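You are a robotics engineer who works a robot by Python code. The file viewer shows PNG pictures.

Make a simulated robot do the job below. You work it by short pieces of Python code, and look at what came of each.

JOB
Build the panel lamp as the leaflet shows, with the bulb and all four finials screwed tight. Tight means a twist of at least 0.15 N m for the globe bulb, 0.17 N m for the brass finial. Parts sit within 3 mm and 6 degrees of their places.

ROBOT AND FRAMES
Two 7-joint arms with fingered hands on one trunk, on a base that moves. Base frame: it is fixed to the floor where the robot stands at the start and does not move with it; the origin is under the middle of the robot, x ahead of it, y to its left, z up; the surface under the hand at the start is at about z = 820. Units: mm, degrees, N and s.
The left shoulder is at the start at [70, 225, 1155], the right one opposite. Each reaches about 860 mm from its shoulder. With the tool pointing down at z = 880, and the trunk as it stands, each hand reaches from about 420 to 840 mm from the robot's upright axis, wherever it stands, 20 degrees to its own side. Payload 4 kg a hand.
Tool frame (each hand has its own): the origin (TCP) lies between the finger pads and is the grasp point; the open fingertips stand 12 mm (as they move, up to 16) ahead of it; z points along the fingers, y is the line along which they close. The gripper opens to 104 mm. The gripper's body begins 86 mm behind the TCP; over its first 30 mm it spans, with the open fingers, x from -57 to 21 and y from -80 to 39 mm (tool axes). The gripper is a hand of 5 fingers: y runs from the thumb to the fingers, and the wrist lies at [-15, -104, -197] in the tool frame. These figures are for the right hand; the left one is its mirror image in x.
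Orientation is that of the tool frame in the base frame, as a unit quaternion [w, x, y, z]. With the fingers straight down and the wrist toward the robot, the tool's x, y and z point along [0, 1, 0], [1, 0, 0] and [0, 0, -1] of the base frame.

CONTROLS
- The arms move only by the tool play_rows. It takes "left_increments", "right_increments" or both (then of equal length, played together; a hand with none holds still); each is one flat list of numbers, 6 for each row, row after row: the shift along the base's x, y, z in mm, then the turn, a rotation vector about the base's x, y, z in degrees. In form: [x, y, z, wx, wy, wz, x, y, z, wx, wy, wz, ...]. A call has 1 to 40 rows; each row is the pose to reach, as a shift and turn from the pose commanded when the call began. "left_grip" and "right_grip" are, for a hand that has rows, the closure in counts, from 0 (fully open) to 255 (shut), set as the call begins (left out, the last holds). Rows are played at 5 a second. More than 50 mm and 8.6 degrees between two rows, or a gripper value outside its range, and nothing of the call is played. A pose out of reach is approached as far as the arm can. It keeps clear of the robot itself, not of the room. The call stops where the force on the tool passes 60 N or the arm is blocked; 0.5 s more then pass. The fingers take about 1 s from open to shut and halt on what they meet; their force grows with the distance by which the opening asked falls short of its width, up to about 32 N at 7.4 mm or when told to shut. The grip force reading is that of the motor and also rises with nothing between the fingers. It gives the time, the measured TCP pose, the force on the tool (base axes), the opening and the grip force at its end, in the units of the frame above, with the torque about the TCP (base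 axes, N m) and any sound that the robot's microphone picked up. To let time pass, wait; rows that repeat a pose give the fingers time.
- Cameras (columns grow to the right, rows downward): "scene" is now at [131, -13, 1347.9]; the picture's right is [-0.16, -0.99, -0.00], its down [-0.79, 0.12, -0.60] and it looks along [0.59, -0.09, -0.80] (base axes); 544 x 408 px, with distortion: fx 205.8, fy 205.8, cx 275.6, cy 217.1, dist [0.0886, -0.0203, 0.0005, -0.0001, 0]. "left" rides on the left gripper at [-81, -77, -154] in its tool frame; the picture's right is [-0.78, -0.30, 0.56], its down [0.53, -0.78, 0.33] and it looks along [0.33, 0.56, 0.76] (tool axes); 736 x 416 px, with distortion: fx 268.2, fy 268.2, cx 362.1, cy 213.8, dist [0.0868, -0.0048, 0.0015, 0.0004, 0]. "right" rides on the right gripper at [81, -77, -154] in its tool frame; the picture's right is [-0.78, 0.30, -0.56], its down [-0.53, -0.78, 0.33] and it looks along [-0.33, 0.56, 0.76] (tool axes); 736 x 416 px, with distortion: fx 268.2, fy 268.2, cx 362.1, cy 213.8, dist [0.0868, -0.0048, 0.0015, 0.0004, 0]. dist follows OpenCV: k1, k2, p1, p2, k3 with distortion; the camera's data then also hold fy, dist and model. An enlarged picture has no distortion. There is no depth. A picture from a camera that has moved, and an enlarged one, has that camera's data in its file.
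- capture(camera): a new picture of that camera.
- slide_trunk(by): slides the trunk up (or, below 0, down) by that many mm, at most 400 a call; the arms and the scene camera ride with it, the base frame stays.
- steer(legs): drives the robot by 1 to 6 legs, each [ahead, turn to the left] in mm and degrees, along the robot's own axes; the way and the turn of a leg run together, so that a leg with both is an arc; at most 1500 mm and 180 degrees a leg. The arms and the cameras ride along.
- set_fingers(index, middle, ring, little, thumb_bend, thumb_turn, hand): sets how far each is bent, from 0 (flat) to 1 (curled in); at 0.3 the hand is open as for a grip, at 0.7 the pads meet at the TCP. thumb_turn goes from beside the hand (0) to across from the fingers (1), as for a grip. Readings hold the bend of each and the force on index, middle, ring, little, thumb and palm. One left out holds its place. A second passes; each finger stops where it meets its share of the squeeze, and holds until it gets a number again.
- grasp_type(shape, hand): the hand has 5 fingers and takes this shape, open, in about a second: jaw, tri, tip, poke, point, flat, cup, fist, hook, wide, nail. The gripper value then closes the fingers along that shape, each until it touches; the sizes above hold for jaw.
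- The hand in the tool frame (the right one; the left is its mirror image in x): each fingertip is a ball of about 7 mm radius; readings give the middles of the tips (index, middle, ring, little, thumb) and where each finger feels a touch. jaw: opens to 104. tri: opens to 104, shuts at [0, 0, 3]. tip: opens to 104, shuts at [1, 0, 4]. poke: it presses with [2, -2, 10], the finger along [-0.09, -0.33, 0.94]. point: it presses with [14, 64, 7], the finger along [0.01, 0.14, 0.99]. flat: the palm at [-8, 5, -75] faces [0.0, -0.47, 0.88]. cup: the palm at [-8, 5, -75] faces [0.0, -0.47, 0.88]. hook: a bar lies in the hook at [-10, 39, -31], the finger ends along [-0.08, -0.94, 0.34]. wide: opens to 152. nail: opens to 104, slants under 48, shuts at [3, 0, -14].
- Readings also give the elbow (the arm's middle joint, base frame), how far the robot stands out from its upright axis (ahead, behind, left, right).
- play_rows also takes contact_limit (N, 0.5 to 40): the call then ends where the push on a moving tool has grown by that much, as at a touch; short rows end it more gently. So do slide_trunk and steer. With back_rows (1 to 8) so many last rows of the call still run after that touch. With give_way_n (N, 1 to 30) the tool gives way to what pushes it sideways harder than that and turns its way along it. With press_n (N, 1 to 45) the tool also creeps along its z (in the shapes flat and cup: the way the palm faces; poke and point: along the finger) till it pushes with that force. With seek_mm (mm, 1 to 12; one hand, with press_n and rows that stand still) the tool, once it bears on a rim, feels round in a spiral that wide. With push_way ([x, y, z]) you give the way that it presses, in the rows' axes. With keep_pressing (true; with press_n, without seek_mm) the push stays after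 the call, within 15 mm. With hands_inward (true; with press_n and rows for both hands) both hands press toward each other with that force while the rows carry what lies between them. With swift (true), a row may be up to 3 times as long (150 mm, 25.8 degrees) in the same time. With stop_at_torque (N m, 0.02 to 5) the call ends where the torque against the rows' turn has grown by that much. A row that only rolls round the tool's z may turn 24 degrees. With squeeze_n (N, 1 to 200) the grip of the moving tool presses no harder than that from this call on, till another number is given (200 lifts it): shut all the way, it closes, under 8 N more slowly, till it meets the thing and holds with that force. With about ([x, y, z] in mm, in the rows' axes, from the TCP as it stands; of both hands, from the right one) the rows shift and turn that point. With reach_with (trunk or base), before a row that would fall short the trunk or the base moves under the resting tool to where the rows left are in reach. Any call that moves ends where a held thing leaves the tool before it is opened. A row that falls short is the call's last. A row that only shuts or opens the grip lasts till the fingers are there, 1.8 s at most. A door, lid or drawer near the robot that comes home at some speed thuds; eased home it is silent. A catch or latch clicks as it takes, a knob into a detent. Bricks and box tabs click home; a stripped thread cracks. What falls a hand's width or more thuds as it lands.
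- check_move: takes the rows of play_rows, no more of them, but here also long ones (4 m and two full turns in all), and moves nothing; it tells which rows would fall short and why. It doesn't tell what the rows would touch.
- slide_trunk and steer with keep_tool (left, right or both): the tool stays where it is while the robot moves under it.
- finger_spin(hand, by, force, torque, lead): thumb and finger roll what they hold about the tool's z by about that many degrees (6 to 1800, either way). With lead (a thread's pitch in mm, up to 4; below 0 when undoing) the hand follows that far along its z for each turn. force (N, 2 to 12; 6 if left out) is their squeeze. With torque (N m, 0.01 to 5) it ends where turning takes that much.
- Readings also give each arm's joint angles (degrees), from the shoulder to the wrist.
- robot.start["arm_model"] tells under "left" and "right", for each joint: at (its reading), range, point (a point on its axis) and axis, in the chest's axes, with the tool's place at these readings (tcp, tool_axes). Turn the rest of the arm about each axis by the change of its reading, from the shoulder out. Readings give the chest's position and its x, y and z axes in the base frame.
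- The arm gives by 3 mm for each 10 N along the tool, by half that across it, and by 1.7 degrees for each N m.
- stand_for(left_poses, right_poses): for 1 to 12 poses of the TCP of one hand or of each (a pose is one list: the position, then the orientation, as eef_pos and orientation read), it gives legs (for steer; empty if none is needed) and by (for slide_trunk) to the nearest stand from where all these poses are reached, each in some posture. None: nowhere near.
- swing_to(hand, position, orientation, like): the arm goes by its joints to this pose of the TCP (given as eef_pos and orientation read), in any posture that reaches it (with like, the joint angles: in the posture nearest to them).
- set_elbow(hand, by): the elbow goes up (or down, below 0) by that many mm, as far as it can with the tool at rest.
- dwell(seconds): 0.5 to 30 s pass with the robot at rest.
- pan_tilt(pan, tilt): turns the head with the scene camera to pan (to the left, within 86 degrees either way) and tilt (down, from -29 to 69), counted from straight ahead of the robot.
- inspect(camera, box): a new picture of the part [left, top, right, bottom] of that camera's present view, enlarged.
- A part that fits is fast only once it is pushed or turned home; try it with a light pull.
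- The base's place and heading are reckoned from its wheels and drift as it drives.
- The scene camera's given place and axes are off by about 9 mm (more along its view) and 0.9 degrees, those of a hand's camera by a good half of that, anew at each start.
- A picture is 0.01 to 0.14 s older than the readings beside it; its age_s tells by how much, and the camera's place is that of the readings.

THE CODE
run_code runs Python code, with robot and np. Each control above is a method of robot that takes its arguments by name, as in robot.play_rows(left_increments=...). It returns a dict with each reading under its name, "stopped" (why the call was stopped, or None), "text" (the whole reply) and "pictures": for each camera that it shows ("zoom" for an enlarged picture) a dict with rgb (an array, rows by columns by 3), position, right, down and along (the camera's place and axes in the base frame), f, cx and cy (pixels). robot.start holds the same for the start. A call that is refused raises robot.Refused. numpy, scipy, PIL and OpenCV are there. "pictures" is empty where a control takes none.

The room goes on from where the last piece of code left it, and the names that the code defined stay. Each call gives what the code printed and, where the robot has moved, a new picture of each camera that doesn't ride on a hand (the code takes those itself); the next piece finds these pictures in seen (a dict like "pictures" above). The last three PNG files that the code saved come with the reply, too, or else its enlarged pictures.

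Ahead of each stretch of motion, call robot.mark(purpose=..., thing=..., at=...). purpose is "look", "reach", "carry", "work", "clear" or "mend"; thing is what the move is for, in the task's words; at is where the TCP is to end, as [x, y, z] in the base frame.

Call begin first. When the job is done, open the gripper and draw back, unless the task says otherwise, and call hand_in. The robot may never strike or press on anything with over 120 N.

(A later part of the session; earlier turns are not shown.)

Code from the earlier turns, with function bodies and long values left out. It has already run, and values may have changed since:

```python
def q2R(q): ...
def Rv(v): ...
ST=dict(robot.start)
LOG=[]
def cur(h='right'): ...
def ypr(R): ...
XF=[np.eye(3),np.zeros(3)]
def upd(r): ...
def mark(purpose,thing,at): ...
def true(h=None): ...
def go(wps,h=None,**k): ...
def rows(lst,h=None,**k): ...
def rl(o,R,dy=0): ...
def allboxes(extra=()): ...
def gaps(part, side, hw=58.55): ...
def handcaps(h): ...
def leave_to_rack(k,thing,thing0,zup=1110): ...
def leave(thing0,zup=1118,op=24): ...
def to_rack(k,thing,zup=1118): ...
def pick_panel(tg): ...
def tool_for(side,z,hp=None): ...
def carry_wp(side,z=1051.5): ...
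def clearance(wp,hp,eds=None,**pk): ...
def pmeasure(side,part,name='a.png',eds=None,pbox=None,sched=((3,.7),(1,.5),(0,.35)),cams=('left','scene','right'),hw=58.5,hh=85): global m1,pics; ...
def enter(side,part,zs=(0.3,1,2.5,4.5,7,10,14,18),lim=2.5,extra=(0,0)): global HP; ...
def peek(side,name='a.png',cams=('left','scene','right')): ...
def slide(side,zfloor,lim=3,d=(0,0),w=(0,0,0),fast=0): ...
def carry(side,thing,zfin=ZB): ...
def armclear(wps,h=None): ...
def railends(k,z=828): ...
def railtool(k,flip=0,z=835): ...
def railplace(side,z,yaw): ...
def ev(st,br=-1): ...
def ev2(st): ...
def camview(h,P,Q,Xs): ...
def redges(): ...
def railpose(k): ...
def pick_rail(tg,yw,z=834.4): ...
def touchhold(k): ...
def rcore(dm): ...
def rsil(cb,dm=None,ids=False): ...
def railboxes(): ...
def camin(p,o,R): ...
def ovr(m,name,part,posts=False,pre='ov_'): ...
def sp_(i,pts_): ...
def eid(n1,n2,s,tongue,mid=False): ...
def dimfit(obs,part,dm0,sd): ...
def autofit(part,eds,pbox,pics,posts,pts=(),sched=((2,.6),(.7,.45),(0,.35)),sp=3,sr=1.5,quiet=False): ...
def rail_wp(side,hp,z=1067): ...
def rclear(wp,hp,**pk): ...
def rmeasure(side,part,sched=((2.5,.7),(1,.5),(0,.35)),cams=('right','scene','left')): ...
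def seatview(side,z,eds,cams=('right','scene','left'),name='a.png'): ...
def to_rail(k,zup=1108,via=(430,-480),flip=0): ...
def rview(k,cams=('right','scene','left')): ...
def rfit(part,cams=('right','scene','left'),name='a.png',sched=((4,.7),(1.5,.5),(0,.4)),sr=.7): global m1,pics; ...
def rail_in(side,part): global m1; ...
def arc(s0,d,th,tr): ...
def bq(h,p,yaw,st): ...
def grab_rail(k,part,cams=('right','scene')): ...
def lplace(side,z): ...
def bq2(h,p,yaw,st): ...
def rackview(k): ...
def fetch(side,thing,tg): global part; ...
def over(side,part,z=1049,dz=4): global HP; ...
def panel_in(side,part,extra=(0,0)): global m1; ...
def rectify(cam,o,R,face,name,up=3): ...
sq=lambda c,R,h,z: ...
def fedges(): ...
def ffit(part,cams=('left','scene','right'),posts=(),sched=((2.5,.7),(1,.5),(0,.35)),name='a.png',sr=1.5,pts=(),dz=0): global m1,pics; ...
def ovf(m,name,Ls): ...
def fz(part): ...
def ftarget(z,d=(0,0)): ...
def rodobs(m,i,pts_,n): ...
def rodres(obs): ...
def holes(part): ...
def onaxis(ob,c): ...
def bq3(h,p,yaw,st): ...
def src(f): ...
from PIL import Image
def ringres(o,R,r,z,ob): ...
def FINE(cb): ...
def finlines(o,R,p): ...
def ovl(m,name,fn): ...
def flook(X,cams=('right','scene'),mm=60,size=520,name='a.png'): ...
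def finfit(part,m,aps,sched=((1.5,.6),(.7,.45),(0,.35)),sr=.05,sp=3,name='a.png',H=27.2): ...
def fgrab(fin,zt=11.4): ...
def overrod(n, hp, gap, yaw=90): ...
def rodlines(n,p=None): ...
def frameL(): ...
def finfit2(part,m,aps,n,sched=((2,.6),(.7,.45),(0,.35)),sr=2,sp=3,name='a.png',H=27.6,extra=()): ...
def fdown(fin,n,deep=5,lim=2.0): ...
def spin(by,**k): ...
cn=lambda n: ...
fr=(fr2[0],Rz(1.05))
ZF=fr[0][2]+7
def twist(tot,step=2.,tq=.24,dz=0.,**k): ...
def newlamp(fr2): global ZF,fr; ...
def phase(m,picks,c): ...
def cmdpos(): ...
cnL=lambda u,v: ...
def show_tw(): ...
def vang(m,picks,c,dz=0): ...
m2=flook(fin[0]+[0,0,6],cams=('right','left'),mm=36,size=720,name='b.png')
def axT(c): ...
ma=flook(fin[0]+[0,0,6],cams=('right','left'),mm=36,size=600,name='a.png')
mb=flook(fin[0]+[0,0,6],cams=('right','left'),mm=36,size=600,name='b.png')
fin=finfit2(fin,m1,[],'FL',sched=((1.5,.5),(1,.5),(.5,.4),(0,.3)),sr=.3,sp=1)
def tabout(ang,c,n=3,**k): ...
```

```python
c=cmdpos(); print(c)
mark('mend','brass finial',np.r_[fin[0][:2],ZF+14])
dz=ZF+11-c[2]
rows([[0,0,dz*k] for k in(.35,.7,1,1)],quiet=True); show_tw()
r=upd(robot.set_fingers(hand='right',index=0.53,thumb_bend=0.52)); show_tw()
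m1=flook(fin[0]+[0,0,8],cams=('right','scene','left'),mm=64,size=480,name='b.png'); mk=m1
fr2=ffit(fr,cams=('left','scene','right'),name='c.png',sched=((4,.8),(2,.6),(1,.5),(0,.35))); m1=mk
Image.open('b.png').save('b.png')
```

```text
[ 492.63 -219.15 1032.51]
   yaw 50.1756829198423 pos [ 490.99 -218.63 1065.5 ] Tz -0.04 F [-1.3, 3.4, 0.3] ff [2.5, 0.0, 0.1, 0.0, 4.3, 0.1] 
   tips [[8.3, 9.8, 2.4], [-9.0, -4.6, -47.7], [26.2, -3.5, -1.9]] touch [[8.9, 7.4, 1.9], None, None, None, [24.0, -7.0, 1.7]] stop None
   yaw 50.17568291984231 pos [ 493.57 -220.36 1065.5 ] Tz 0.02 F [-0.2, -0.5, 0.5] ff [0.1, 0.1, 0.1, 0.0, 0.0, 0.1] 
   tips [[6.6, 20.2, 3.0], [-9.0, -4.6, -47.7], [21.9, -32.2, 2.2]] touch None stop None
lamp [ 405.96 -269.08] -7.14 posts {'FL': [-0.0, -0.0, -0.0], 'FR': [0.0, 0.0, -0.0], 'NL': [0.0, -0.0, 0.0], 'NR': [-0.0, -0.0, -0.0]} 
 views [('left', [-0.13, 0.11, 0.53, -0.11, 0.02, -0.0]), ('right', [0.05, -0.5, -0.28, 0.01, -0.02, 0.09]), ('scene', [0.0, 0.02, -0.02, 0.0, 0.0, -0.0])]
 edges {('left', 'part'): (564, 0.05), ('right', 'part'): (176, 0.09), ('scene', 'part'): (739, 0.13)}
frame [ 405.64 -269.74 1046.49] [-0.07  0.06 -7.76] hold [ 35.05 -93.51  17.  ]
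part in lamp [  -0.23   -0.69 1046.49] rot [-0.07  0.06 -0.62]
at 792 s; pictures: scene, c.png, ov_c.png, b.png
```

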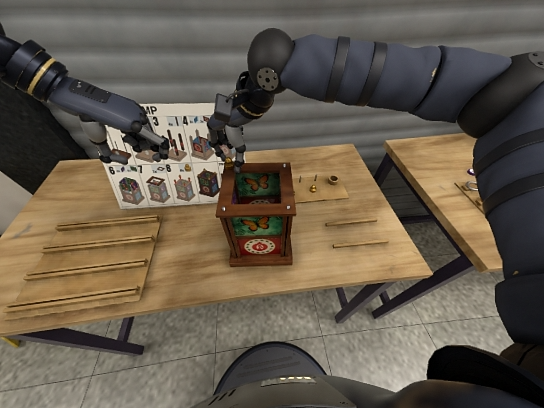

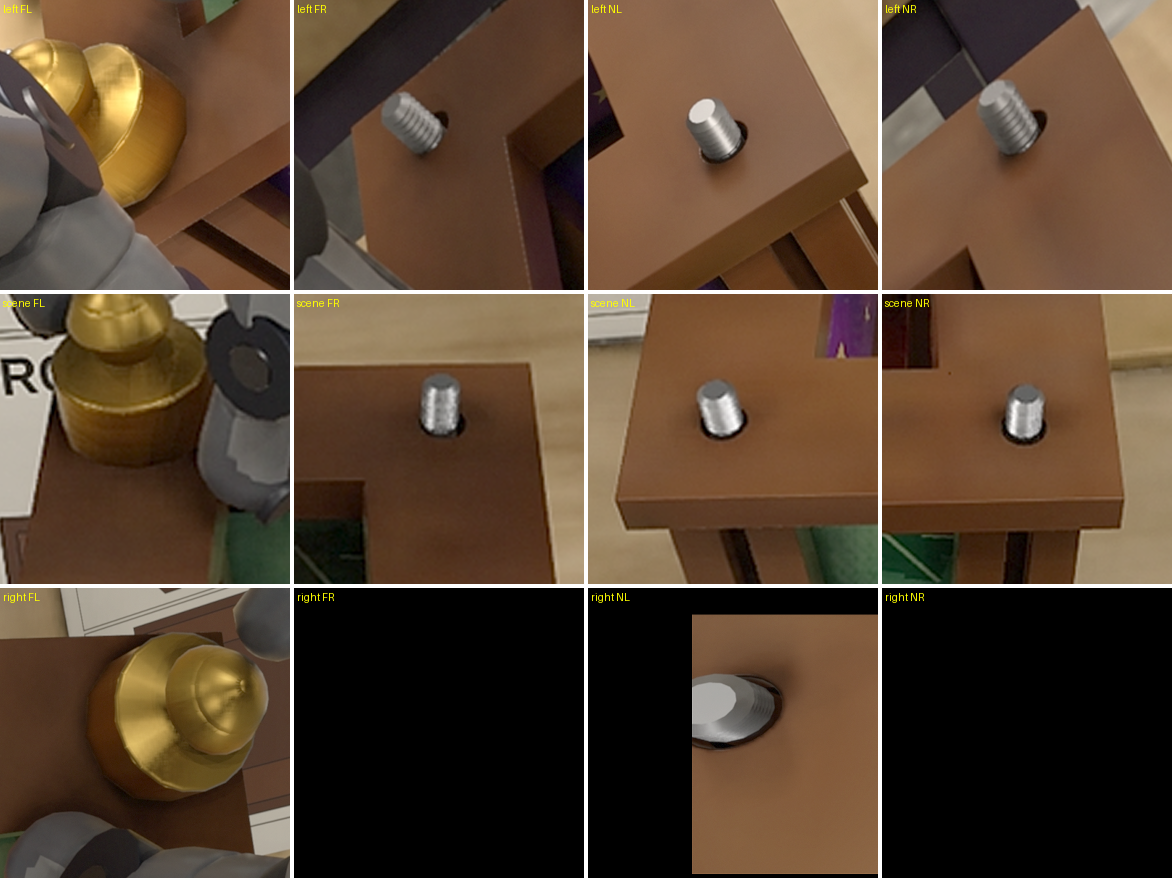

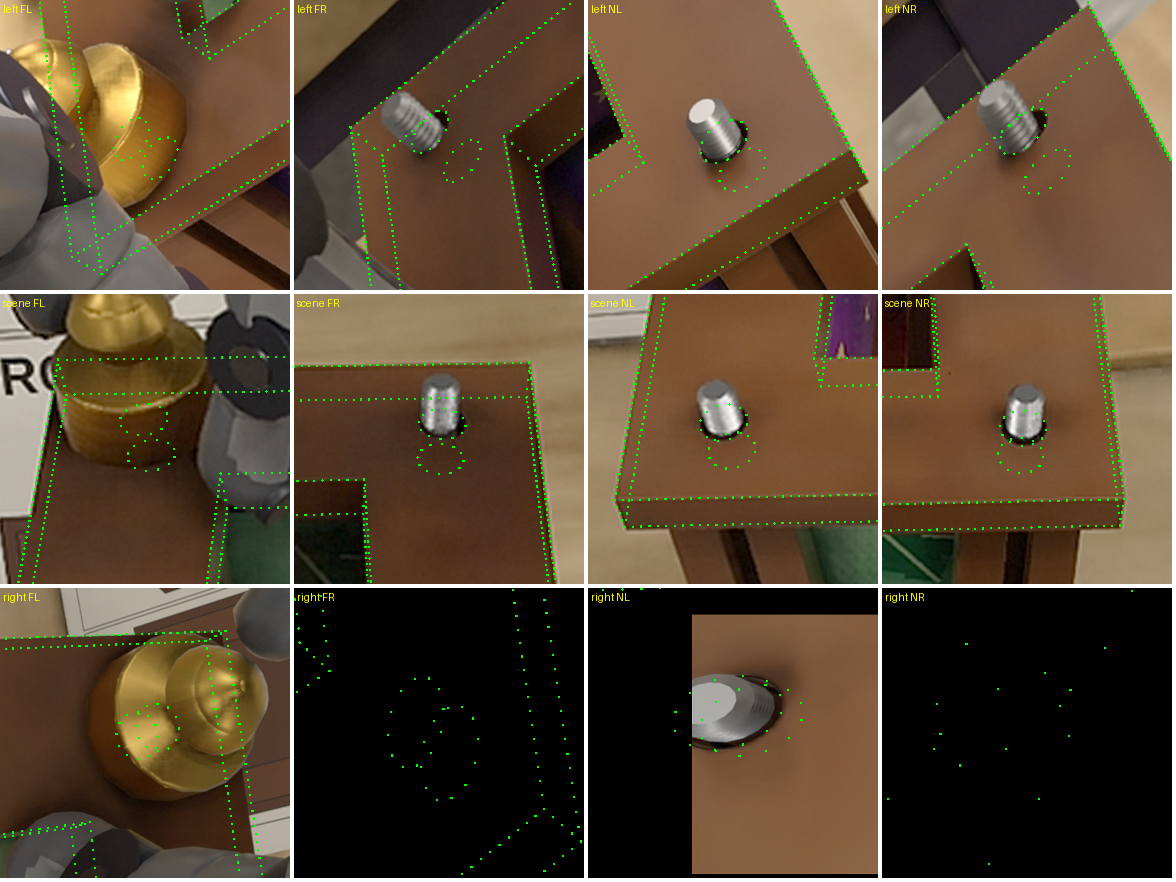

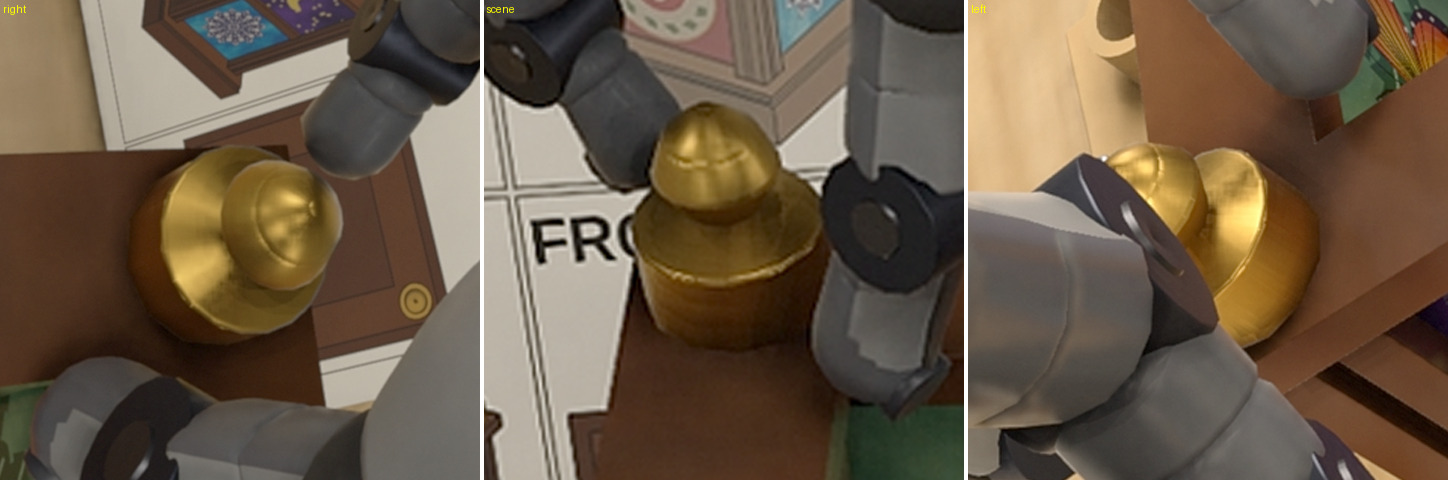

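```python
mf=None
LYs={'748':-6.87,'761':-7.0,'763':-7.0}
newlamp(fr2)
mc=flook(fin[0]+[0,0,6],cams=('right','left'),mm=36,size=720,name='a.png')
print([ (m[0][0]['view']) for m in (m2,ma,mb,mc)])
```

```text
[('right', 747.5), ('right', 761.4), ('right', 763.0), ('right', 792.5)]
at 792 s; pictures: a.png
```

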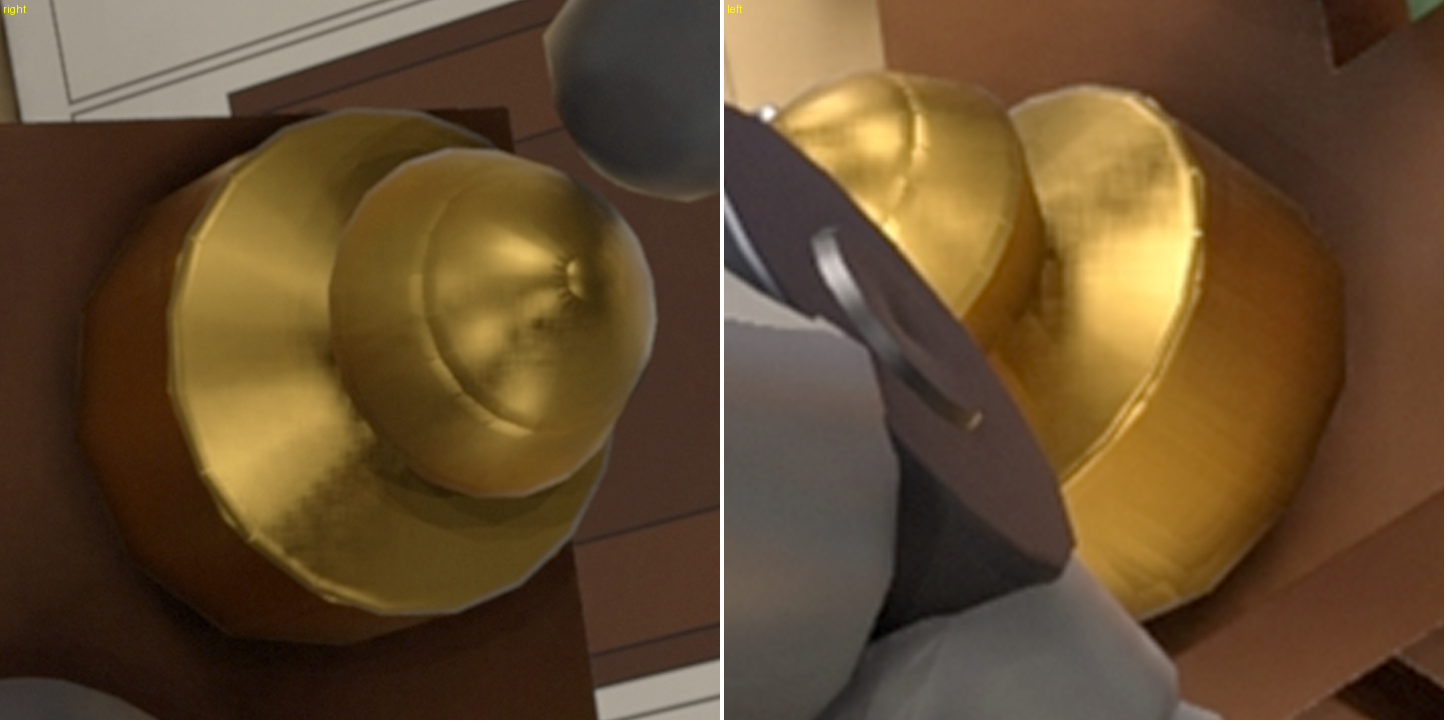

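```python
import inspect as _i
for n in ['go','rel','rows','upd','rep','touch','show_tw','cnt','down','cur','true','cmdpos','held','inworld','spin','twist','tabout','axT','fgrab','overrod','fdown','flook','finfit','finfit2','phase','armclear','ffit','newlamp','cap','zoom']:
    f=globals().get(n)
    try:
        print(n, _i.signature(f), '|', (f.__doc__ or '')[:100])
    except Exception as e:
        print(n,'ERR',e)
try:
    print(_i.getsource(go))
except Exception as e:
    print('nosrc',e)
r=robot.capture(camera='scene')
print(r['text'])
```

```text
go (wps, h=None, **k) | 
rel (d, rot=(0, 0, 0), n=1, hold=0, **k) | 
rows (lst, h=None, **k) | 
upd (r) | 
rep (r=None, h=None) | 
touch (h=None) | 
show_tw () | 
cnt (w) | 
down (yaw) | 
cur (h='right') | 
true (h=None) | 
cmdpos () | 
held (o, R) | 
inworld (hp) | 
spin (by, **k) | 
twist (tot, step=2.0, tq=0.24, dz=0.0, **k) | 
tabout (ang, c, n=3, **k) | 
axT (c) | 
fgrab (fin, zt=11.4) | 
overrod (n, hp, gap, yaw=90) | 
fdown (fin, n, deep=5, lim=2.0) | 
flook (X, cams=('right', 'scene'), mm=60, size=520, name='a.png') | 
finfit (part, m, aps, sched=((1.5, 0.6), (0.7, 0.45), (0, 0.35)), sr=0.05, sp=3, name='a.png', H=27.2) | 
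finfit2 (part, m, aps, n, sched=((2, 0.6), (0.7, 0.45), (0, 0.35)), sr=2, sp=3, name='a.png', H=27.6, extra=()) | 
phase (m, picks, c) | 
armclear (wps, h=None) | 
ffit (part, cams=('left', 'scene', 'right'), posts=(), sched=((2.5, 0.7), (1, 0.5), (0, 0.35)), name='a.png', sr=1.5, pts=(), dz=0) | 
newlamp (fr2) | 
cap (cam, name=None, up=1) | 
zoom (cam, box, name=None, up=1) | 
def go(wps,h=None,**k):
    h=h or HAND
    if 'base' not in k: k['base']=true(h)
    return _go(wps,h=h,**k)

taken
at 792 s; pictures: none, as the robot has not moved
```

```python
print(len(LOG)); print([k for k in LOG[-1].keys()])
print(LOG[-1]['text'])
for i,S in enumerate(LOG):
    if S.get('t',0)>=560 and 'right_wrist_torque' in S:
        Q=q2R(S['right_orientation'])
        print(i,S['t'],'yaw',round(ypr(Q)[0],1),'z',round(S['right_eef_pos'][2],1),'Tz',S['right_wrist_torque'][2],'F',np.round(S['right_contact_force'],1).tolist(),'op',S.get('right_gripper_opening',S.get('right_opening')),'ff',np.round(S['right_finger forces'],1).tolist(),'|',str(S['stopped'])[:50])
```

```text
, 549.0, 413.0]
chest position: [-58.1, -232.8, 1191.9]
chest axes: [[1.0, 0.0014, -0.0001], [-0.0014, 1.0, -0.0001], [0.0001, 0.0001, 1.0]]
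head pan, tilt: [-8.9, 53.0]
193 622.5 yaw -123.3 z 1064.1 Tz -0.02 F [-0.4, -0.7, 5.2] op 0.4 ff [0.1, 0.0, 0.0, 0.1, 8.7, 0.0] | the grip shut on nothing
194 644.1 yaw -15.2 z 1112.2 Tz 0.01 F [0.2, -0.4, -0.7] op 0.4 ff [0.1, 0.0, 0.0, 0.0, 0.0, 0.0] | None
195 647.0 yaw -15.2 z 1112.0 Tz 0.04 F [-0.4, -0.1, -0.3] op 96.4 ff [0.1, 0.1, 0.0, 0.0, 0.0, 0.0] | None
196 650.6 yaw 85.1 z 1070.6 Tz 0.01 F [0.2, -0.9, 0.3] op 35.1 ff [0.1, 0.1, 0.1, 0.1, 0.0, 0.1] | None
197 651.5 yaw 85.1 z 1065.1 Tz 0.04 F [0.5, -0.6, 1.8] op 35.7 ff [0.0, 0.1, 0.0, 0.0, 1.9, 0.0] | None
198 653.6 yaw 85.1 z 1064.1 Tz -0.01 F [0.0, -1.8, 0.1] op 12.8 ff [7.4, 11.6, 0.1, 0.0, 20.6, 0.1] | None
199 657.1 yaw 54.9 z 1065.7 Tz -0.05 F [8.2, -2.3, 2.5] op 5.3 ff [11.9, 0.0, 0.0, 0.0, 22.9, 0.1] | None
200 659.9 yaw 54.5 z 1066.7 Tz -0.01 F [0.9, 0.2, 0.1] op 40.3 ff [0.0, 0.1, 0.0, 0.1, 0.0, 0.0] | None
201 660.9 yaw 55.3 z 1065.0 Tz 0.0 F [0.0, -0.4, 0.2] op 40.3 ff [0.0, 0.0, 0.1, 0.0, 0.0, 0.1] | None
202 663.1 yaw 55.3 z 1064.8 Tz 0.02 F [0.5, 0.1, -0.4] op 17.3 ff [3.4, 3.7, 0.0, 0.1, 5.8, 0.0] | None
203 664.1 yaw 49.2 z 1065.6 Tz 0.03 F [-1.4, 0.5, 0.4] op 16.6 ff [3.2, 3.3, 0.0, 0.0, 5.8, 0.1] | None
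204 665.0 yaw 43.5 z 1065.3 Tz 0.1 F [-2.6, 0.8, -0.4] op 17.4 ff [5.1, 4.6, 0.0, 0.0, 8.4, 0.0] | None
205 665.8 yaw 43.5 z 1064.7 Tz 0.05 F [-1.4, 1.1, 0.1] op 17.4 ff [7.2, 6.6, 0.0, 0.1, 11.9, 0.0] | None
206 667.3 yaw 35.8 z 1063.4 Tz 0.05 F [-0.1, -0.8, -1.2] op 15.2 ff [3.7, 7.0, 0.1, 0.1, 10.9, 0.0] | None
207 668.4 yaw 28.1 z 1063.8 Tz -0.01 F [-0.7, -1.1, -0.3] op 12.7 ff [3.9, 6.0, 0.1, 0.0, 8.8, 0.0] | None
208 670.5 yaw 28.1 z 1065.4 Tz -0.02 F [-0.2, -0.5, -0.4] op 23.0 ff [0.0, 0.0, 0.0, 0.0, 0.5, 0.1] | None
209 672.0 yaw 28.1 z 1064.8 Tz -0.01 F [-5.1, -3.8, 1.1] op 12.5 ff [3.3, 2.0, 0.1, 0.0, 4.7, 0.0] | None
210 673.2 yaw 28.1 z 1064.8 Tz -0.04 F [-0.9, -1.1, -0.6] op 10.3 ff [2.6, 4.3, 0.0, 0.0, 7.0, 0.0] | None
211 676.4 yaw 28.1 z 1064.8 Tz -0.03 F [-0.4, -0.7, 0.1] op 22.3 ff [0.1, 0.0, 0.0, 0.0, 0.1, 0.1] | None
212 678.6 yaw 28.2 z 1064.5 Tz 0.03 F [-1.8, 0.0, -2.2] op 14.1 ff [5.1, 3.7, 0.0, 0.0, 8.3, 0.1] | None
213 680.0 yaw -1.6 z 1070.9 Tz 0.11 F [0.3, 0.8, 3.4] op 8.8 ff [7.5, 4.8, 0.0, 0.0, 10.4, 0.1] | None
214 680.7 yaw -1.6 z 1070.2 Tz 0.11 F [0.0, -0.2, 3.6] op 9.4 ff [9.3, 5.1, 0.0, 0.0, 11.1, 0.0] | None
215 681.4 yaw -1.6 z 1070.2 Tz 0.14 F [0.3, 0.9, 3.2] op 9.1 ff [9.6, 4.9, 0.1, 0.0, 11.7, 0.1] | None
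216 682.5 yaw -1.8 z 1069.8 Tz 0.13 F [0.3, -0.8, 13.6] op 9.7 ff [11.2, 5.8, 0.0, 0.1, 13.9, 0.0] | None
217 684.4 yaw -16.9 z 1069.2 Tz 0.13 F [1.9, 2.8, 22.1] op 11.3 ff [17.4, 6.5, 0.0, 0.0, 16.4, 0.1] | None
218 685.3 yaw -17.1 z 1069.3 Tz 0.11 F [1.7, 2.1, 21.1] op 9.5 ff [17.3, 4.3, 0.0, 0.0, 14.5, 0.0] | None
219 686.2 yaw -16.9 z 1072.8 Tz 0.05 F [1.1, -1.0, 0.3] op 9.5 ff [6.5, 2.2, 0.1, 0.1, 5.4, 0.0] | None
220 688.3 yaw -16.9 z 1070.8 Tz 0.0 F [-1.2, 0.1, -0.1] op 43.1 ff [0.0, 0.1, 0.0, 0.1, 0.0, 0.0] | None
221 691.5 yaw 74.9 z 1070.6 Tz 0.02 F [-0.4, -0.5, -0.1] op 43.1 ff [0.0, 0.1, 0.0, 0.0, 0.0, 0.1] | None
222 692.4 yaw 74.9 z 1070.6 Tz 0.0 F [-0.2, -0.1, -0.1] op 45.8 ff [0.0, 0.0, 0.1, 0.1, 0.1, 0.0] | None
223 693.7 yaw 74.7 z 1072.2 Tz 0.03 F [1.4, -4.8, 2.3] op 20.3 ff [0.0, 3.5, 0.0, 0.0, 9.1, 0.0] | None
224 695.1 yaw 74.9 z 1070.9 Tz -0.04 F [0.1, 0.5, -0.3] op 40.9 ff [0.0, 0.1, 0.1, 0.0, 0.0, 0.0] | None
225 696.3 yaw 65.4 z 1098.2 Tz -0.02 F [0.2, -0.4, -0.1] op 40.8 ff [0.0, 0.0, 0.0, 0.0, 0.0, 0.1] | None
226 697.2 yaw 65.4 z 1098.1 Tz 0.02 F [-0.1, 0.2, 0.1] op 98.1 ff [0.0, 0.0, 0.1, 0.0, 0.1, 0.0] | None
227 699.1 yaw 65.4 z 1098.1 Tz 0.02 F [-0.2, -0.3, 0.3] op 31.4 ff [0.1, 0.1, 0.1, 0.0, 0.0, 0.0] | None
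228 700.3 yaw 65.4 z 1065.7 Tz -0.01 F [-0.4, -0.5, 0.1] op 32.5 ff [0.0, 0.0, 0.1, 0.0, 0.1, 0.1] | None
229 701.2 yaw 65.4 z 1066.2 Tz 0.0 F [0.7, -0.6, 0.0] op 26.2 ff [0.8, 0.1, 0.1, 0.1, 1.1, 0.0] | None
230 746.0 yaw 86.0 z 1066.0 Tz 0.0 F [0.8, 0.7, 0.0] op 33.6 ff [0.0, 0.0, 0.0, 0.1, 0.1, 0.1] | it turns too hard, or the strokes slip, at about 0
231 747.5 yaw 85.8 z 1067.2 Tz -0.04 F [-0.1, 0.6, 0.1] op 33.6 ff [0.0, 0.1, 0.0, 0.0, 0.0, 0.0] | None
232 749.0 yaw 85.7 z 1066.7 Tz -0.04 F [1.4, -0.7, -0.1] op 19.5 ff [6.2, 0.1, 0.0, 0.1, 6.5, 0.0] | None
233 750.4 yaw 75.7 z 1064.2 Tz 0.05 F [0.4, -0.8, -0.7] op 18.1 ff [3.4, 0.0, 0.0, 0.0, 3.7, 0.0] | None
234 751.6 yaw 65.8 z 1064.6 Tz -0.01 F [0.0, 0.7, 2.1] op 14.6 ff [0.1, 0.0, 0.0, 0.1, 0.0, 0.1] | None
235 752.8 yaw 56.0 z 1064.4 Tz 0.04 F [-0.9, 0.0, 0.2] op 14.7 ff [5.1, 0.0, 0.0, 0.0, 4.9, 0.1] | None
236 754.0 yaw 56.0 z 1064.4 Tz 0.05 F [-0.3, -0.7, 0.3] op 33.1 ff [0.1, 0.1, 0.0, 0.0, 0.0, 0.0] | None
237 755.7 yaw 87.6 z 1067.8 Tz 0.03 F [0.3, 0.3, -0.3] op 33.0 ff [0.0, 0.0, 0.0, 0.1, 0.0, 0.1] | None
238 757.7 yaw 87.7 z 1067.6 Tz 0.03 F [0.6, 0.2, 0.1] op 20.5 ff [6.3, 0.0, 0.1, 0.0, 6.8, 0.0] | None
239 758.9 yaw 77.7 z 1068.0 Tz 0.04 F [0.2, -0.8, -0.9] op 20.2 ff [6.0, 0.0, 0.0, 0.0, 6.4, 0.0] | None
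240 760.0 yaw 67.7 z 1066.0 Tz 0.04 F [2.3, -1.5, 0.5] op 19.7 ff [5.4, 0.0, 0.0, 0.1, 7.3, 0.0] | None
241 761.4 yaw 57.9 z 1065.6 Tz 0.08 F [0.4, -2.5, 0.3] op 19.1 ff [5.8, 0.1, 0.1, 0.0, 7.8, 0.1] | None
242 763.0 yaw 42.9 z 1066.4 Tz 0.05 F [-2.1, 0.9, 0.2] op 18.2 ff [5.3, 0.0, 0.0, 0.0, 5.2, 0.1] | None
243 763.5 yaw 42.9 z 1066.8 Tz 0.01 F [-2.5, 1.0, -0.1] op 17.8 ff [4.2, 0.0, 0.0, 0.0, 5.5, 0.0] | None
244 764.0 yaw 42.9 z 1066.8 Tz -0.01 F [-2.7, 0.7, 0.5] op 16.3 ff [5.6, 0.1, 0.0, 0.0, 6.9, 0.0] | None
245 764.5 yaw 42.9 z 1066.8 Tz -0.03 F [-2.1, 0.9, 0.1] op 17.3 ff [6.0, 0.0, 0.0, 0.0, 7.2, 0.0] | None
246 765.0 yaw 42.9 z 1066.7 Tz -0.03 F [-2.1, 2.0, 0.1] op 18.2 ff [5.7, 0.0, 0.0, 0.1, 7.0, 0.0] | None
247 766.7 yaw 42.9 z 1067.3 Tz 0.0 F [0.5, -0.3, 0.2] op 30.6 ff [0.1, 0.1, 0.1, 0.1, 0.0, 0.0] | None
248 769.1 yaw 100.0 z 1066.4 Tz 0.01 F [0.5, -0.9, 0.0] op 30.6 ff [0.1, 0.0, 0.0, 0.2, 0.0, 0.0] | None
249 770.2 yaw 99.9 z 1064.8 Tz 0.04 F [-1.3, 0.2, -0.2] op 19.7 ff [7.4, 0.0, 0.0, 0.1, 7.1, 0.0] | None
250 771.5 yaw 42.7 z 1067.2 Tz 0.06 F [1.9, -4.1, 0.4] op 19.1 ff [5.8, 0.1, 0.1, 0.0, 8.4, 0.1] | None
251 773.6 yaw 42.8 z 1067.7 Tz 0.02 F [-0.3, -0.1, -1.4] op 33.3 ff [0.1, 0.0, 0.0, 0.0, 0.0, 0.0] | None
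252 775.5 yaw 84.9 z 1074.1 Tz 0.01 F [-0.5, 0.2, 0.2] op 33.0 ff [0.0, 0.1, 0.1, 0.0, 0.0, 0.0] | None
253 776.8 yaw 84.7 z 1074.2 Tz 0.04 F [0.0, 0.6, 0.4] op 34.5 ff [0.0, 0.0, 0.1, 0.0, 0.1, 0.0] | None
254 778.1 yaw 84.7 z 1074.2 Tz 0.02 F [-0.4, -0.3, -0.9] op 36.0 ff [0.0, 0.0, 0.0, 0.1, 0.0, 0.0] | None
255 778.8 yaw 84.7 z 1073.1 Tz 0.03 F [-0.1, -0.4, 0.8] op 36.6 ff [0.1, 0.0, 0.1, 0.0, 0.0, 0.0] | None
256 780.1 yaw 84.9 z 1072.7 Tz 0.12 F [-1.3, -3.3, -0.3] op 14.9 ff [0.5, 0.1, 0.0, 0.0, 3.4, 0.0] | None
257 781.9 yaw 84.7 z 1073.0 Tz -0.01 F [0.1, 1.6, 0.0] op 20.3 ff [1.7, 0.1, 0.1, 0.1, 0.1, 0.1] | None
258 782.9 yaw 84.7 z 1072.9 Tz 0.0 F [2.1, -0.3, 1.0] op 11.7 ff [5.9, 0.0, 0.1, 0.0, 4.3, 0.0] | None
259 784.7 yaw 84.6 z 1069.6 Tz -0.04 F [6.1, 4.8, 29.9] op 11.0 ff [28.8, 0.0, 0.0, 0.0, 8.0, 0.0] | None
260 785.7 yaw 78.1 z 1068.4 Tz 0.04 F [5.3, 2.8, 39.8] op 10.9 ff [32.2, 0.0, 0.1, 0.0, 11.9, 0.0] | None
261 786.7 yaw 71.3 z 1067.7 Tz 0.06 F [2.4, 3.6, 38.9] op 10.8 ff [31.8, 0.0, 0.1, 0.0, 10.5, 0.0] | None
262 787.8 yaw 64.3 z 1068.3 Tz 0.02 F [2.2, 7.0, 42.6] op 10.8 ff [37.1, 0.0, 0.1, 0.0, 8.8, 0.0] | None
263 788.9 yaw 57.3 z 1067.4 Tz -0.06 F [1.2, 12.7, 37.9] op 7.4 ff [36.8, 0.0, 0.0, 0.1, 5.9, 0.0] | None
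264 790.0 yaw 50.4 z 1058.3 Tz 0.09 F [-1.5, 5.9, 39.6] op 5.6 ff [26.0, 0.0, 0.1, 0.1, 16.1, 0.0] | None
265 791.2 yaw 50.2 z 1065.5 Tz -0.04 F [-1.3, 3.4, 0.3] op 8.6 ff [2.5, 0.0, 0.1, 0.0, 4.3, 0.1] | None
266 792.5 yaw 50.2 z 1065.5 Tz 0.02 F [-0.2, -0.5, 0.5] op 39.6 ff [0.1, 0.1, 0.1, 0.0, 0.0, 0.1] | None
at 792 s; pictures: none, as the robot has not moved
```

```python
for i,S in enumerate(LOG[:196]):
    if 'right_wrist_torque' not in S: continue
    tr=S['right_wrist_torque'][2]; tl=S['left_wrist_torque'][2]
    if i>=178 or S.get('fingers rolled') is not None or 'torque' in str(S['stopped']) or 'turn' in str(S['stopped']):
        print(i,S['t'],'R yaw',round(ypr(q2R(S['right_orientation']))[0],1),'z',round(S['right_eef_pos'][2],1),'Tz',tr,'op',S.get('right_gripper_opening',S.get('right_opening')),'ff',np.round(S['right_finger forces'],1).tolist(),'L Tz',tl,S.get('fingers rolled'),'|',str(S['stopped'])[:150])
print(LOG[-1]['text'][:3000])
```

```text
11 35.5 R yaw 83.0 z 933.8 Tz -0.03 op 44.6 ff [0.0, 0.0, 0.0, 0.0, 0.1, 0.0] L Tz -0.01 268.0 | None
12 87.8 R yaw 57.2 z 925.7 Tz 0.03 op 49.9 ff [0.0, 0.0, 0.0, 0.0, 0.0, 0.0] L Tz 0.01 608.0 | the twist at the wrist rose to the torque asked for
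178 501.7 R yaw 41.9 z 1140.3 Tz 0.0 op 26.0 ff [0.0, 0.1, 0.1, 0.0, 0.1, 0.0] L Tz 0.02 None | None
179 503.2 R yaw 41.9 z 1140.3 Tz 0.0 op 26.0 ff [0.1, 0.1, 0.1, 0.1, 0.0, 0.1] L Tz 0.0 None | None
180 505.3 R yaw 41.9 z 1140.3 Tz 0.07 op 26.0 ff [0.0, 0.0, 0.0, 0.1, 0.0, 0.0] L Tz 0.03 None | stopped in row 6 (left hand): the force on the tool changed by as much as was asked; the commanded pose now lies on the row's line, as far along as th
181 507.2 R yaw 41.9 z 1140.3 Tz -0.02 op 26.0 ff [0.0, 0.0, 0.0, 0.0, 0.0, 0.1] L Tz 0.01 None | None
182 509.4 R yaw 41.9 z 1140.4 Tz 0.0 op 26.0 ff [0.0, 0.0, 0.1, 0.0, 0.0, 0.1] L Tz 0.0 None | None
183 511.2 R yaw 41.9 z 1141.6 Tz 0.01 op 26.0 ff [0.1, 0.0, 0.2, 0.1, 0.0, 0.0] L Tz -0.04 None | None
184 512.6 R yaw 41.8 z 1072.4 Tz 0.0 op 26.0 ff [0.0, 0.0, 0.1, 0.0, 0.0, 0.0] L Tz 0.0 None | None
185 513.5 R yaw 41.8 z 1071.9 Tz -0.01 op 99.2 ff [0.1, 0.1, 0.1, 0.0, 0.0, 0.1] L Tz -0.01 None | None
186 516.2 R yaw 90.0 z 847.5 Tz -0.04 op 37.1 ff [0.1, 0.0, 0.0, 0.1, 0.0, 0.1] L Tz 0.0 None | None
187 517.2 R yaw 89.9 z 840.3 Tz 0.0 op 37.2 ff [0.4, 0.1, 0.1, 0.1, 0.1, 0.0] L Tz 0.01 None | None
188 518.9 R yaw 89.9 z 840.4 Tz 0.0 op 16.5 ff [7.5, 0.0, 0.0, 0.0, 6.1, 0.0] L Tz 0.02 None | None
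189 522.7 R yaw 90.0 z 1082.9 Tz 0.0 op 16.4 ff [6.0, 0.0, 0.0, 0.1, 5.9, 0.0] L Tz -0.01 None | None
190 524.7 R yaw 90.0 z 1068.4 Tz 0.03 op 16.4 ff [5.8, 0.0, 0.0, 0.0, 6.3, 0.1] L Tz 0.0 None | None
191 526.0 R yaw 90.0 z 1068.3 Tz 0.0 op 16.4 ff [6.1, 0.0, 0.0, 0.0, 6.2, 0.0] L Tz 0.03 None | stopped in row 4 (right hand): the force on the tool changed by as much as was asked; the commanded pose now lies on the row's line, as far along as t
192 546.5 R yaw 89.9 z 1066.9 Tz -0.02 op 23.3 ff [0.1, 0.0, 0.0, 0.1, 0.1, 0.0] L Tz -0.02 363.0 | None
193 622.5 R yaw -123.3 z 1064.1 Tz -0.02 op 0.4 ff [0.1, 0.0, 0.0, 0.1, 8.7, 0.0] L Tz -0.02 1285.0 | the grip shut on nothing
194 644.1 R yaw -15.2 z 1112.2 Tz 0.01 op 0.4 ff [0.1, 0.0, 0.0, 0.0, 0.0, 0.0] L Tz 0.02 None | None
195 647.0 R yaw -15.2 z 1112.0 Tz 0.04 op 96.4 ff [0.1, 0.1, 0.0, 0.0, 0.0, 0.0] L Tz 0.01 None | None
t: 792.5
left_eef_pos: [439.1, -47.5, 1107.8]
left_orientation: [-0.001, 1.0, 0.007, 0.0]
left_contact_force: [0.4, -1.2, -0.6]
left_mean force: [0.07, 0.01, -0.09]
left_wrist_torque: [0.02, -0.01, 0.05]
left_opening: 42.2
left_grasp_force: 0.0
left_shape: nail
left_bend: [0.63, 0.93, 0.95, 0.96, 0.42, 1.0]
left_finger forces: [0.0, 0.0, 0.1, 0.0, 0.0, 0.1]
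left_fingertips: [[-1.2, 27.6, -14.3], [9.0, -4.2, -47.7], [25.0, -7.6, -55.0], [36.7, -8.3, -62.3], [-0.8, -29.6, -15.4]]
left_joint angles: [86.9, 51.6, -65.7, 95.6, 115.8, -85.0, -41.8]
left_elbow: [234.0, 239.5, 1184.4]
right_eef_pos: [494.7, -208.5, 1065.5]
right_orientation: [0.001, 0.335, 0.942, 0.001]
right_contact_force: [-0.2, -0.5, 0.5]
right_mean force: [-0.17, 1.14, 0.49]
right_wrist_torque: [-0.03, 0.03, 0.02]
right_opening: 39.6
right_grasp_force: 0.0
right_shape: fingers
right_bend: [0.61, 0.93, 0.95, 0.96, 0.55, 0.87]
right_finger forces: [0.1, 0.1, 0.1, 0.0, 0.0, 0.1]
right_fingertips: [[6.6, 20.2, 3.0], [-9.0, -4.6, -47.7], [-24.9, -6.7, -55.1], [-37.6, -7.5, -60.2], [21.9, -32.2, 2.2]]
right_joint angles: [99.6, 25.9, -90.4, 95.6, 85.2, -58.2, 22.7]
right_elbow: [311.7, -581.7, 1239.6]
trunk travel left (down, up): [-690.0, 250.0]
robot x, y, heading: [-59.7, -229.8, 0.1]
stands out: [614.0, 270.0, 549.0, 413.0]
chest position: [-58.1, -232.8, 1191.9]
chest axes: [[1.0, 0.0014, -0.0001], [-0.0014, 1.0, -0.0001], [0.0001, 0.0001, 1.0]]
head pan, tilt: [-8.9, 53.0]
at 792 s; pictures: none, as the robot has not moved
```

```python
import re
def tl(S,key):
    return [l.split(':',1)[1].strip() for l in S['text'].split('\n') if l.startswith(key)]
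for i in list(range(186,192))+list(range(197,220))+list(range(229,266)):
    S=LOG[i]; ft=np.array(S['right_fingertips'])
    print(i,S['t'],'yaw',round(ypr(q2R(S['right_orientation']))[0]),'z',round(S['right_eef_pos'][2]-ZF,1),'T',S['right_wrist_torque'][2],'F',np.round(S['right_contact_force'],0).astype(int).tolist(),'ff',np.round(S['right_finger forces'])[[0,1,4]].astype(int).tolist(),'tips',ft[0].tolist(),ft[1].tolist() if ft[1][2]>-20 else '',ft[4].tolist(),'t',(tl(S,'right_touch') or [''])[0].replace(' -,','').replace(' ',''))
```

```text
tips [9.8, 9.9, 2.9] [-8.3, 12.0, 3.4] [0.6, -12.4, 2.0] t [[6.9,10.2,5.2],[-4.6,11.5,10.4],[1.6,-11.2,2.2]]
199 657.1 yaw 55 z 12.2 T -0.05 F [8, -2, 2] ff [12, 0, 23] tips [9.4, 11.0, 3.6] [-8.8, 5.0, 0.7] [-5.7, -1.4, -1.3] t [[9.2,9.8,4.3],[-5.0,-1.5,4.2]]
200 659.9 yaw 55 z 13.2 T -0.01 F [1, 0, 0] ff [0, 0, 0] tips [9.2, 26.1, 3.4] [-7.6, 26.0, 4.2] [-1.1, -26.9, 2.7] t 
201 660.9 yaw 55 z 11.5 T 0.0 F [0, 0, 0] ff [0, 0, 0] tips [9.2, 26.1, 3.4] [-7.6, 26.0, 4.2] [-1.1, -26.9, 2.7] t 
202 663.1 yaw 55 z 11.2 T 0.02 F [0, 0, 0] ff [3, 4, 6] tips [9.2, 15.1, 3.9] [-9.5, 13.7, 3.9] [-0.1, -17.0, 2.8] t [[6.0,11.3,3.4],[-6.7,10.4,3.0],[-0.3,-11.0,2.1]]
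203 664.1 yaw 49 z 12.0 T 0.03 F [-1, 0, 0] ff [3, 3, 6] tips [9.0, 13.5, 4.2] [-8.4, 14.9, 4.8] [-1.0, -16.7, 3.2] t [[5.9,9.7,1.8],[-6.4,9.8,2.9],[-1.5,-12.0,3.0]]
204 665.0 yaw 44 z 11.8 T 0.1 F [-3, 1, 0] ff [5, 5, 8] tips [9.0, 13.5, 4.2] [-9.2, 15.1, 3.7] [-0.9, -16.3, 1.2] t [[6.9,10.2,2.3],[-7.5,11.0,4.0],[-1.5,-10.7,2.0]]
205 665.8 yaw 44 z 11.2 T 0.05 F [-1, 1, 0] ff [7, 7, 12] tips [9.5, 14.0, 3.0] [-9.2, 15.1, 3.7] [-0.9, -16.3, 1.2] t [[6.5,11.3,1.8],[-6.1,11.5,3.8],[-0.7,-10.7,2.3]]
206 667.3 yaw 36 z 9.9 T 0.05 F [0, -1, -1] ff [4, 7, 11] tips [7.5, 10.9, 2.9] [-8.0, 13.0, 3.1] [-0.4, -14.1, 1.7] t [[7.2,10.0,1.8],[-4.0,11.4,10.1],[0.4,-11.7,1.0]]
207 668.4 yaw 28 z 10.2 T -0.01 F [-1, -1, 0] ff [4, 6, 9] tips [8.7, 10.8, 2.7] [-8.3, 12.1, 3.2] [-0.4, -14.1, 1.7] t [[6.6,9.4,2.7],[-5.9,8.2,10.0],[-0.3,-11.8,0.2]]
208 670.5 yaw 28 z 11.9 T -0.02 F [0, 0, 0] ff [0, 0, 0] tips [8.6, 17.5, 4.0] [-7.8, 18.8, 4.1] [1.1, -20.3, 2.7] t [-,[4.5,-23.0,11.6]]
209 672.0 yaw 28 z 11.2 T -0.01 F [-5, -4, 1] ff [3, 2, 5] tips [8.6, 11.2, 2.7] [-9.8, 11.6, 5.1] [-1.0, -14.2, 2.1] t [[8.4,9.8,3.1],[-6.2,10.3,10.1],[0.2,-11.1,1.0]]
210 673.2 yaw 28 z 11.2 T -0.04 F [-1, -1, -1] ff [3, 4, 7] tips [9.3, 11.1, 4.4] [-9.6, 13.4, 4.1] [-0.8, -13.8, 3.5] t [[7.2,9.9,2.4],[-4.7,10.3,10.8],[-0.1,-11.7,2.4]]
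211 676.4 yaw 28 z 11.2 T -0.03 F [0, -1, 0] ff [0, 0, 0] tips [9.3, 18.6, 3.8] [-9.1, 20.1, 3.6] [-0.1, -20.0, 2.1] t 
212 678.6 yaw 28 z 11.0 T 0.03 F [-2, 0, -2] ff [5, 4, 8] tips [7.7, 11.9, 4.6] [-9.9, 13.2, 2.6] [0.4, -14.0, 1.5] t [[6.7,10.8,2.6],[-6.2,9.8,9.9],[-0.5,-10.8,2.1]]
213 680.0 yaw -2 z 17.4 T 0.11 F [0, 1, 3] ff [8, 5, 10] tips [8.8, 9.1, 2.6] [-8.7, 11.5, 4.9] [-4.2, -11.0, 1.8] t [[5.7,9.1,8.2],[-5.1,10.3,11.4],[-1.6,-7.9,0.7]]
214 680.7 yaw -2 z 16.7 T 0.11 F [0, 0, 4] ff [9, 5, 11] tips [8.8, 9.1, 2.6] [-8.7, 11.5, 4.9] [-2.9, -12.3, 2.5] t [[7.2,9.4,7.3],[-3.7,10.2,10.9],[-0.7,-7.4,0.6]]
215 681.4 yaw -2 z 16.7 T 0.14 F [0, 1, 3] ff [10, 5, 12] tips [8.8, 9.1, 2.6] [-8.7, 11.5, 4.9] [-2.9, -12.3, 2.5] t [[6.5,9.3,8.4],[-3.8,10.1,10.8],[-1.2,-8.5,0.8]]
216 682.5 yaw -2 z 16.2 T 0.13 F [0, -1, 14] ff [11, 6, 14] tips [8.8, 9.1, 2.6] [-8.7, 11.5, 4.9] [-2.8, -12.0, 1.6] t [[7.0,9.2,7.6],[-4.9,8.8,10.5],[-1.9,-9.2,2.4]]
217 684.4 yaw -17 z 15.7 T 0.13 F [2, 3, 22] ff [17, 6, 16] tips [8.4, 8.2, 3.2] [-9.6, 13.5, 4.6] [-7.1, -10.1, 1.9] t [[7.1,8.0,8.2],[-5.0,11.2,9.4],[-6.2,-8.9,0.9]]
218 685.3 yaw -17 z 15.8 T 0.11 F [2, 2, 21] ff [17, 4, 14] tips [8.4, 8.2, 3.2] [-9.6, 13.5, 4.6] [-7.2, -10.7, 1.4] t [[6.7,7.3,7.4],[-5.1,10.4,8.7],[-6.0,-8.4,2.0]]
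219 686.2 yaw -17 z 19.2 T 0.05 F [1, -1, 0] ff [6, 2, 5] tips [8.8, 9.3, 4.0] [-9.1, 9.8, 2.7] [-1.6, -12.5, 3.3] t [[8.1,6.6,6.0],[-5.0,8.2,10.6],[-0.7,-8.3,1.0]]
229 701.2 yaw 65 z 12.7 T 0.0 F [1, -1, 0] ff [1, 0, 1] tips [0.1, 17.9, 2.7]  [0.1, -18.7, 2.9] t [[0.5,11.6,2.2],[-0.1,-11.7,1.8]]
230 746.0 yaw 86 z 12.5 T 0.0 F [1, 1, 0] ff [0, 0, 0] tips [0.1, 24.3, 4.2]  [-0.6, -24.7, 2.9] t 
231 747.5 yaw 86 z 13.7 T -0.04 F [0, 1, 0] ff [0, 0, 0] tips [0.1, 24.3, 4.2]  [-0.6, -24.7, 2.9] t 
232 749.0 yaw 86 z 13.2 T -0.04 F [1, -1, 0] ff [6, 0, 6] tips [0.9, 16.8, 3.9]  [0.2, -17.5, 3.1] t [[0.8,11.7,2.9],[0.6,-11.9,1.5]]
233 750.4 yaw 76 z 10.7 T 0.05 F [0, -1, -1] ff [3, 0, 4] tips [1.8, 12.6, 2.7]  [0.7, -13.6, 2.9] t [[0.7,12.2,3.8],[0.0,-12.3,1.2]]
234 751.6 yaw 66 z 11.0 T -0.01 F [0, 1, 2] ff [0, 0, 0] tips [1.6, 13.3, 4.1]  [-2.1, -15.0, 3.0] t 
235 752.8 yaw 56 z 10.9 T 0.04 F [-1, 0, 0] ff [5, 0, 5] tips [0.8, 13.2, 2.8]  [-1.3, -13.6, 2.7] t [[0.5,10.7,2.9],[-0.5,-11.7,1.1]]
236 754.0 yaw 56 z 10.9 T 0.05 F [0, -1, 0] ff [0, 0, 0] tips [1.0, 22.9, 4.0]  [-0.6, -24.0, 2.7] t 
237 755.7 yaw 88 z 14.2 T 0.03 F [0, 0, 0] ff [0, 0, 0] tips [0.2, 21.8, 3.7]  [-0.6, -24.0, 2.7] t 
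238 757.7 yaw 88 z 14.0 T 0.03 F [1, 0, 0] ff [6, 0, 7] tips [0.9, 15.9, 4.4]  [-0.6, -17.6, 3.2] t [[1.1,11.4,3.3],[1.0,-13.3,2.7]]
239 758.9 yaw 78 z 14.5 T 0.04 F [0, -1, -1] ff [6, 0, 6] tips [0.9, 15.1, 4.2]  [-0.4, -18.6, 2.8] t [[-0.3,11.0,3.3],[-1.0,-13.0,3.5]]
240 760.0 yaw 68 z 12.5 T 0.04 F [2, -2, 0] ff [5, 0, 7] tips [0.9, 15.1, 4.2]  [-0.4, -18.6, 2.8] t [[0.7,10.9,3.2],[-0.1,-13.3,2.9]]
241 761.4 yaw 58 z 12.0 T 0.08 F [0, -2, 0] ff [6, 0, 8] tips [0.9, 15.1, 4.2]  [0.6, -19.5, 3.7] t [[0.9,10.0,1.8],[-1.2,-12.8,1.8]]
242 763.0 yaw 43 z 12.9 T 0.05 F [-2, 1, 0] ff [5, 0, 5] tips [0.9, 15.1, 4.2]  [3.6, -18.1, 3.2] t [[0.3,11.0,3.2],[1.9,-11.8,3.1]]
243 763.5 yaw 43 z 13.2 T 0.01 F [-2, 1, 0] ff [4, 0, 6] tips [0.5, 14.9, 3.7]  [1.6, -18.6, 2.3] t [[-0.1,11.2,2.4],[0.4,-12.7,3.6]]
244 764.0 yaw 43 z 13.2 T -0.01 F [-3, 1, 0] ff [6, 0, 7] tips [0.5, 14.9, 3.7]  [1.6, -18.6, 2.3] t [[-0.3,10.7,3.6],[-0.4,-13.1,2.8]]
245 764.5 yaw 43 z 13.2 T -0.03 F [-2, 1, 0] ff [6, 0, 7] tips [0.7, 14.9, 4.4]  [1.6, -18.6, 2.3] t [[0.4,11.9,2.8],[0.2,-12.7,2.8]]
246 765.0 yaw 43 z 13.2 T -0.03 F [-2, 2, 0] ff [6, 0, 7] tips [0.7, 14.9, 4.4]  [1.6, -18.6, 2.3] t [[0.0,10.6,3.0],[-0.5,-12.1,3.0]]
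247 766.7 yaw 43 z 13.8 T 0.0 F [0, 0, 0] ff [0, 0, 0] tips [0.0, 23.0, 3.5]  [0.1, -23.7, 3.2] t 
248 769.1 yaw 100 z 12.9 T 0.01 F [0, -1, 0] ff [0, 0, 0] tips [0.0, 23.0, 3.5]  [0.1, -23.7, 3.2] t 
249 770.2 yaw 100 z 11.2 T 0.04 F [-1, 0, 0] ff [7, 0, 7] tips [-0.3, 17.0, 4.5]  [-0.7, -17.0, 3.2] t [[-0.4,12.7,3.0],[-0.4,-10.2,3.2]]
250 771.5 yaw 43 z 13.7 T 0.06 F [2, -4, 0] ff [6, 0, 8] tips [0.7, 16.0, 4.6]  [-2.6, -16.1, 2.2] t [[0.6,12.3,4.3],[-1.4,-10.9,3.8]]
251 773.6 yaw 43 z 14.2 T 0.02 F [0, 0, -1] ff [0, 0, 0] tips [-0.3, 23.2, 4.1]  [-0.6, -24.2, 3.0] t 
252 775.5 yaw 85 z 20.5 T 0.01 F [0, 0, 0] ff [0, 0, 0] tips [-0.3, 23.2, 4.1]  [-0.6, -24.2, 3.0] t 
253 776.8 yaw 85 z 20.7 T 0.04 F [0, 1, 0] ff [0, 0, 0] tips [6.4, 24.9, 3.9]  [12.1, -24.5, 2.6] t 
254 778.1 yaw 85 z 20.7 T 0.02 F [0, 0, -1] ff [0, 0, 0] tips [6.4, 24.9, 3.9]  [17.3, -25.9, 2.8] t 
255 778.8 yaw 85 z 19.5 T 0.03 F [0, 0, 1] ff [0, 0, 0] tips [6.4, 24.9, 3.9]  [18.6, -25.3, 2.9] t 
256 780.1 yaw 85 z 19.2 T 0.12 F [-1, -3, 0] ff [0, 0, 3] tips [5.7, 16.4, 5.5]  [23.5, -9.1, 2.1] t [[9.0,12.3,9.1],[18.5,-4.5,1.3]]
257 781.9 yaw 85 z 19.5 T -0.01 F [0, 2, 0] ff [2, 0, 0] tips [6.2, 11.0, 4.0]  [21.9, -20.9, 2.5] t [[8.3,6.8,4.7],-]
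258 782.9 yaw 85 z 19.4 T 0.0 F [2, 0, 1] ff [6, 0, 4] tips [7.2, 10.6, 3.2]  [18.2, -12.8, 2.0] t [[8.9,8.1,5.5],[14.8,-8.2,2.1]]
259 784.7 yaw 85 z 16.0 T -0.04 F [6, 5, 30] ff [29, 0, 8] tips [5.9, 7.7, 1.4]  [25.1, -11.3, 0.1] t [[7.8,5.6,6.0],[23.6,-9.6,4.3]]
260 785.7 yaw 78 z 14.9 T 0.04 F [5, 3, 40] ff [32, 0, 12] tips [6.9, 6.5, 1.1]  [23.7, -11.4, 0.7] t [[6.9,4.3,4.9],[21.0,-10.5,5.6]]
261 786.7 yaw 71 z 14.2 T 0.06 F [2, 4, 39] ff [32, 0, 10] tips [6.9, 6.5, 1.1]  [24.3, -13.1, 1.4] t [[6.8,5.1,4.4],[20.7,-11.5,4.8]]
262 787.8 yaw 64 z 14.8 T 0.02 F [2, 7, 43] ff [37, 0, 9] tips [6.9, 6.5, 1.1]  [23.8, -13.5, 0.9] t [[6.7,5.7,4.6],[20.1,-11.1,3.9]]
263 788.9 yaw 57 z 13.9 T -0.06 F [1, 13, 38] ff [37, 0, 6] tips [7.1, 5.0, -1.3]  [25.2, -9.0, -0.2] t [[7.4,1.8,1.9],[19.0,-9.4,1.6]]
264 790.0 yaw 50 z 4.8 T 0.09 F [-2, 6, 40] ff [26, 0, 16] tips [7.9, 8.2, -0.7]  [24.2, -4.8, -3.8] t [[5.8,7.0,6.3],[22.3,-4.8,6.9]]
265 791.2 yaw 50 z 12.0 T -0.04 F [-1, 3, 0] ff [2, 0, 4] tips [8.3, 9.8, 2.4]  [26.2, -3.5, -1.9] t [[8.9,7.4,1.9],[24.0,-7.0,1.7]]
at 792 s; pictures: none, as the robot has not moved
```

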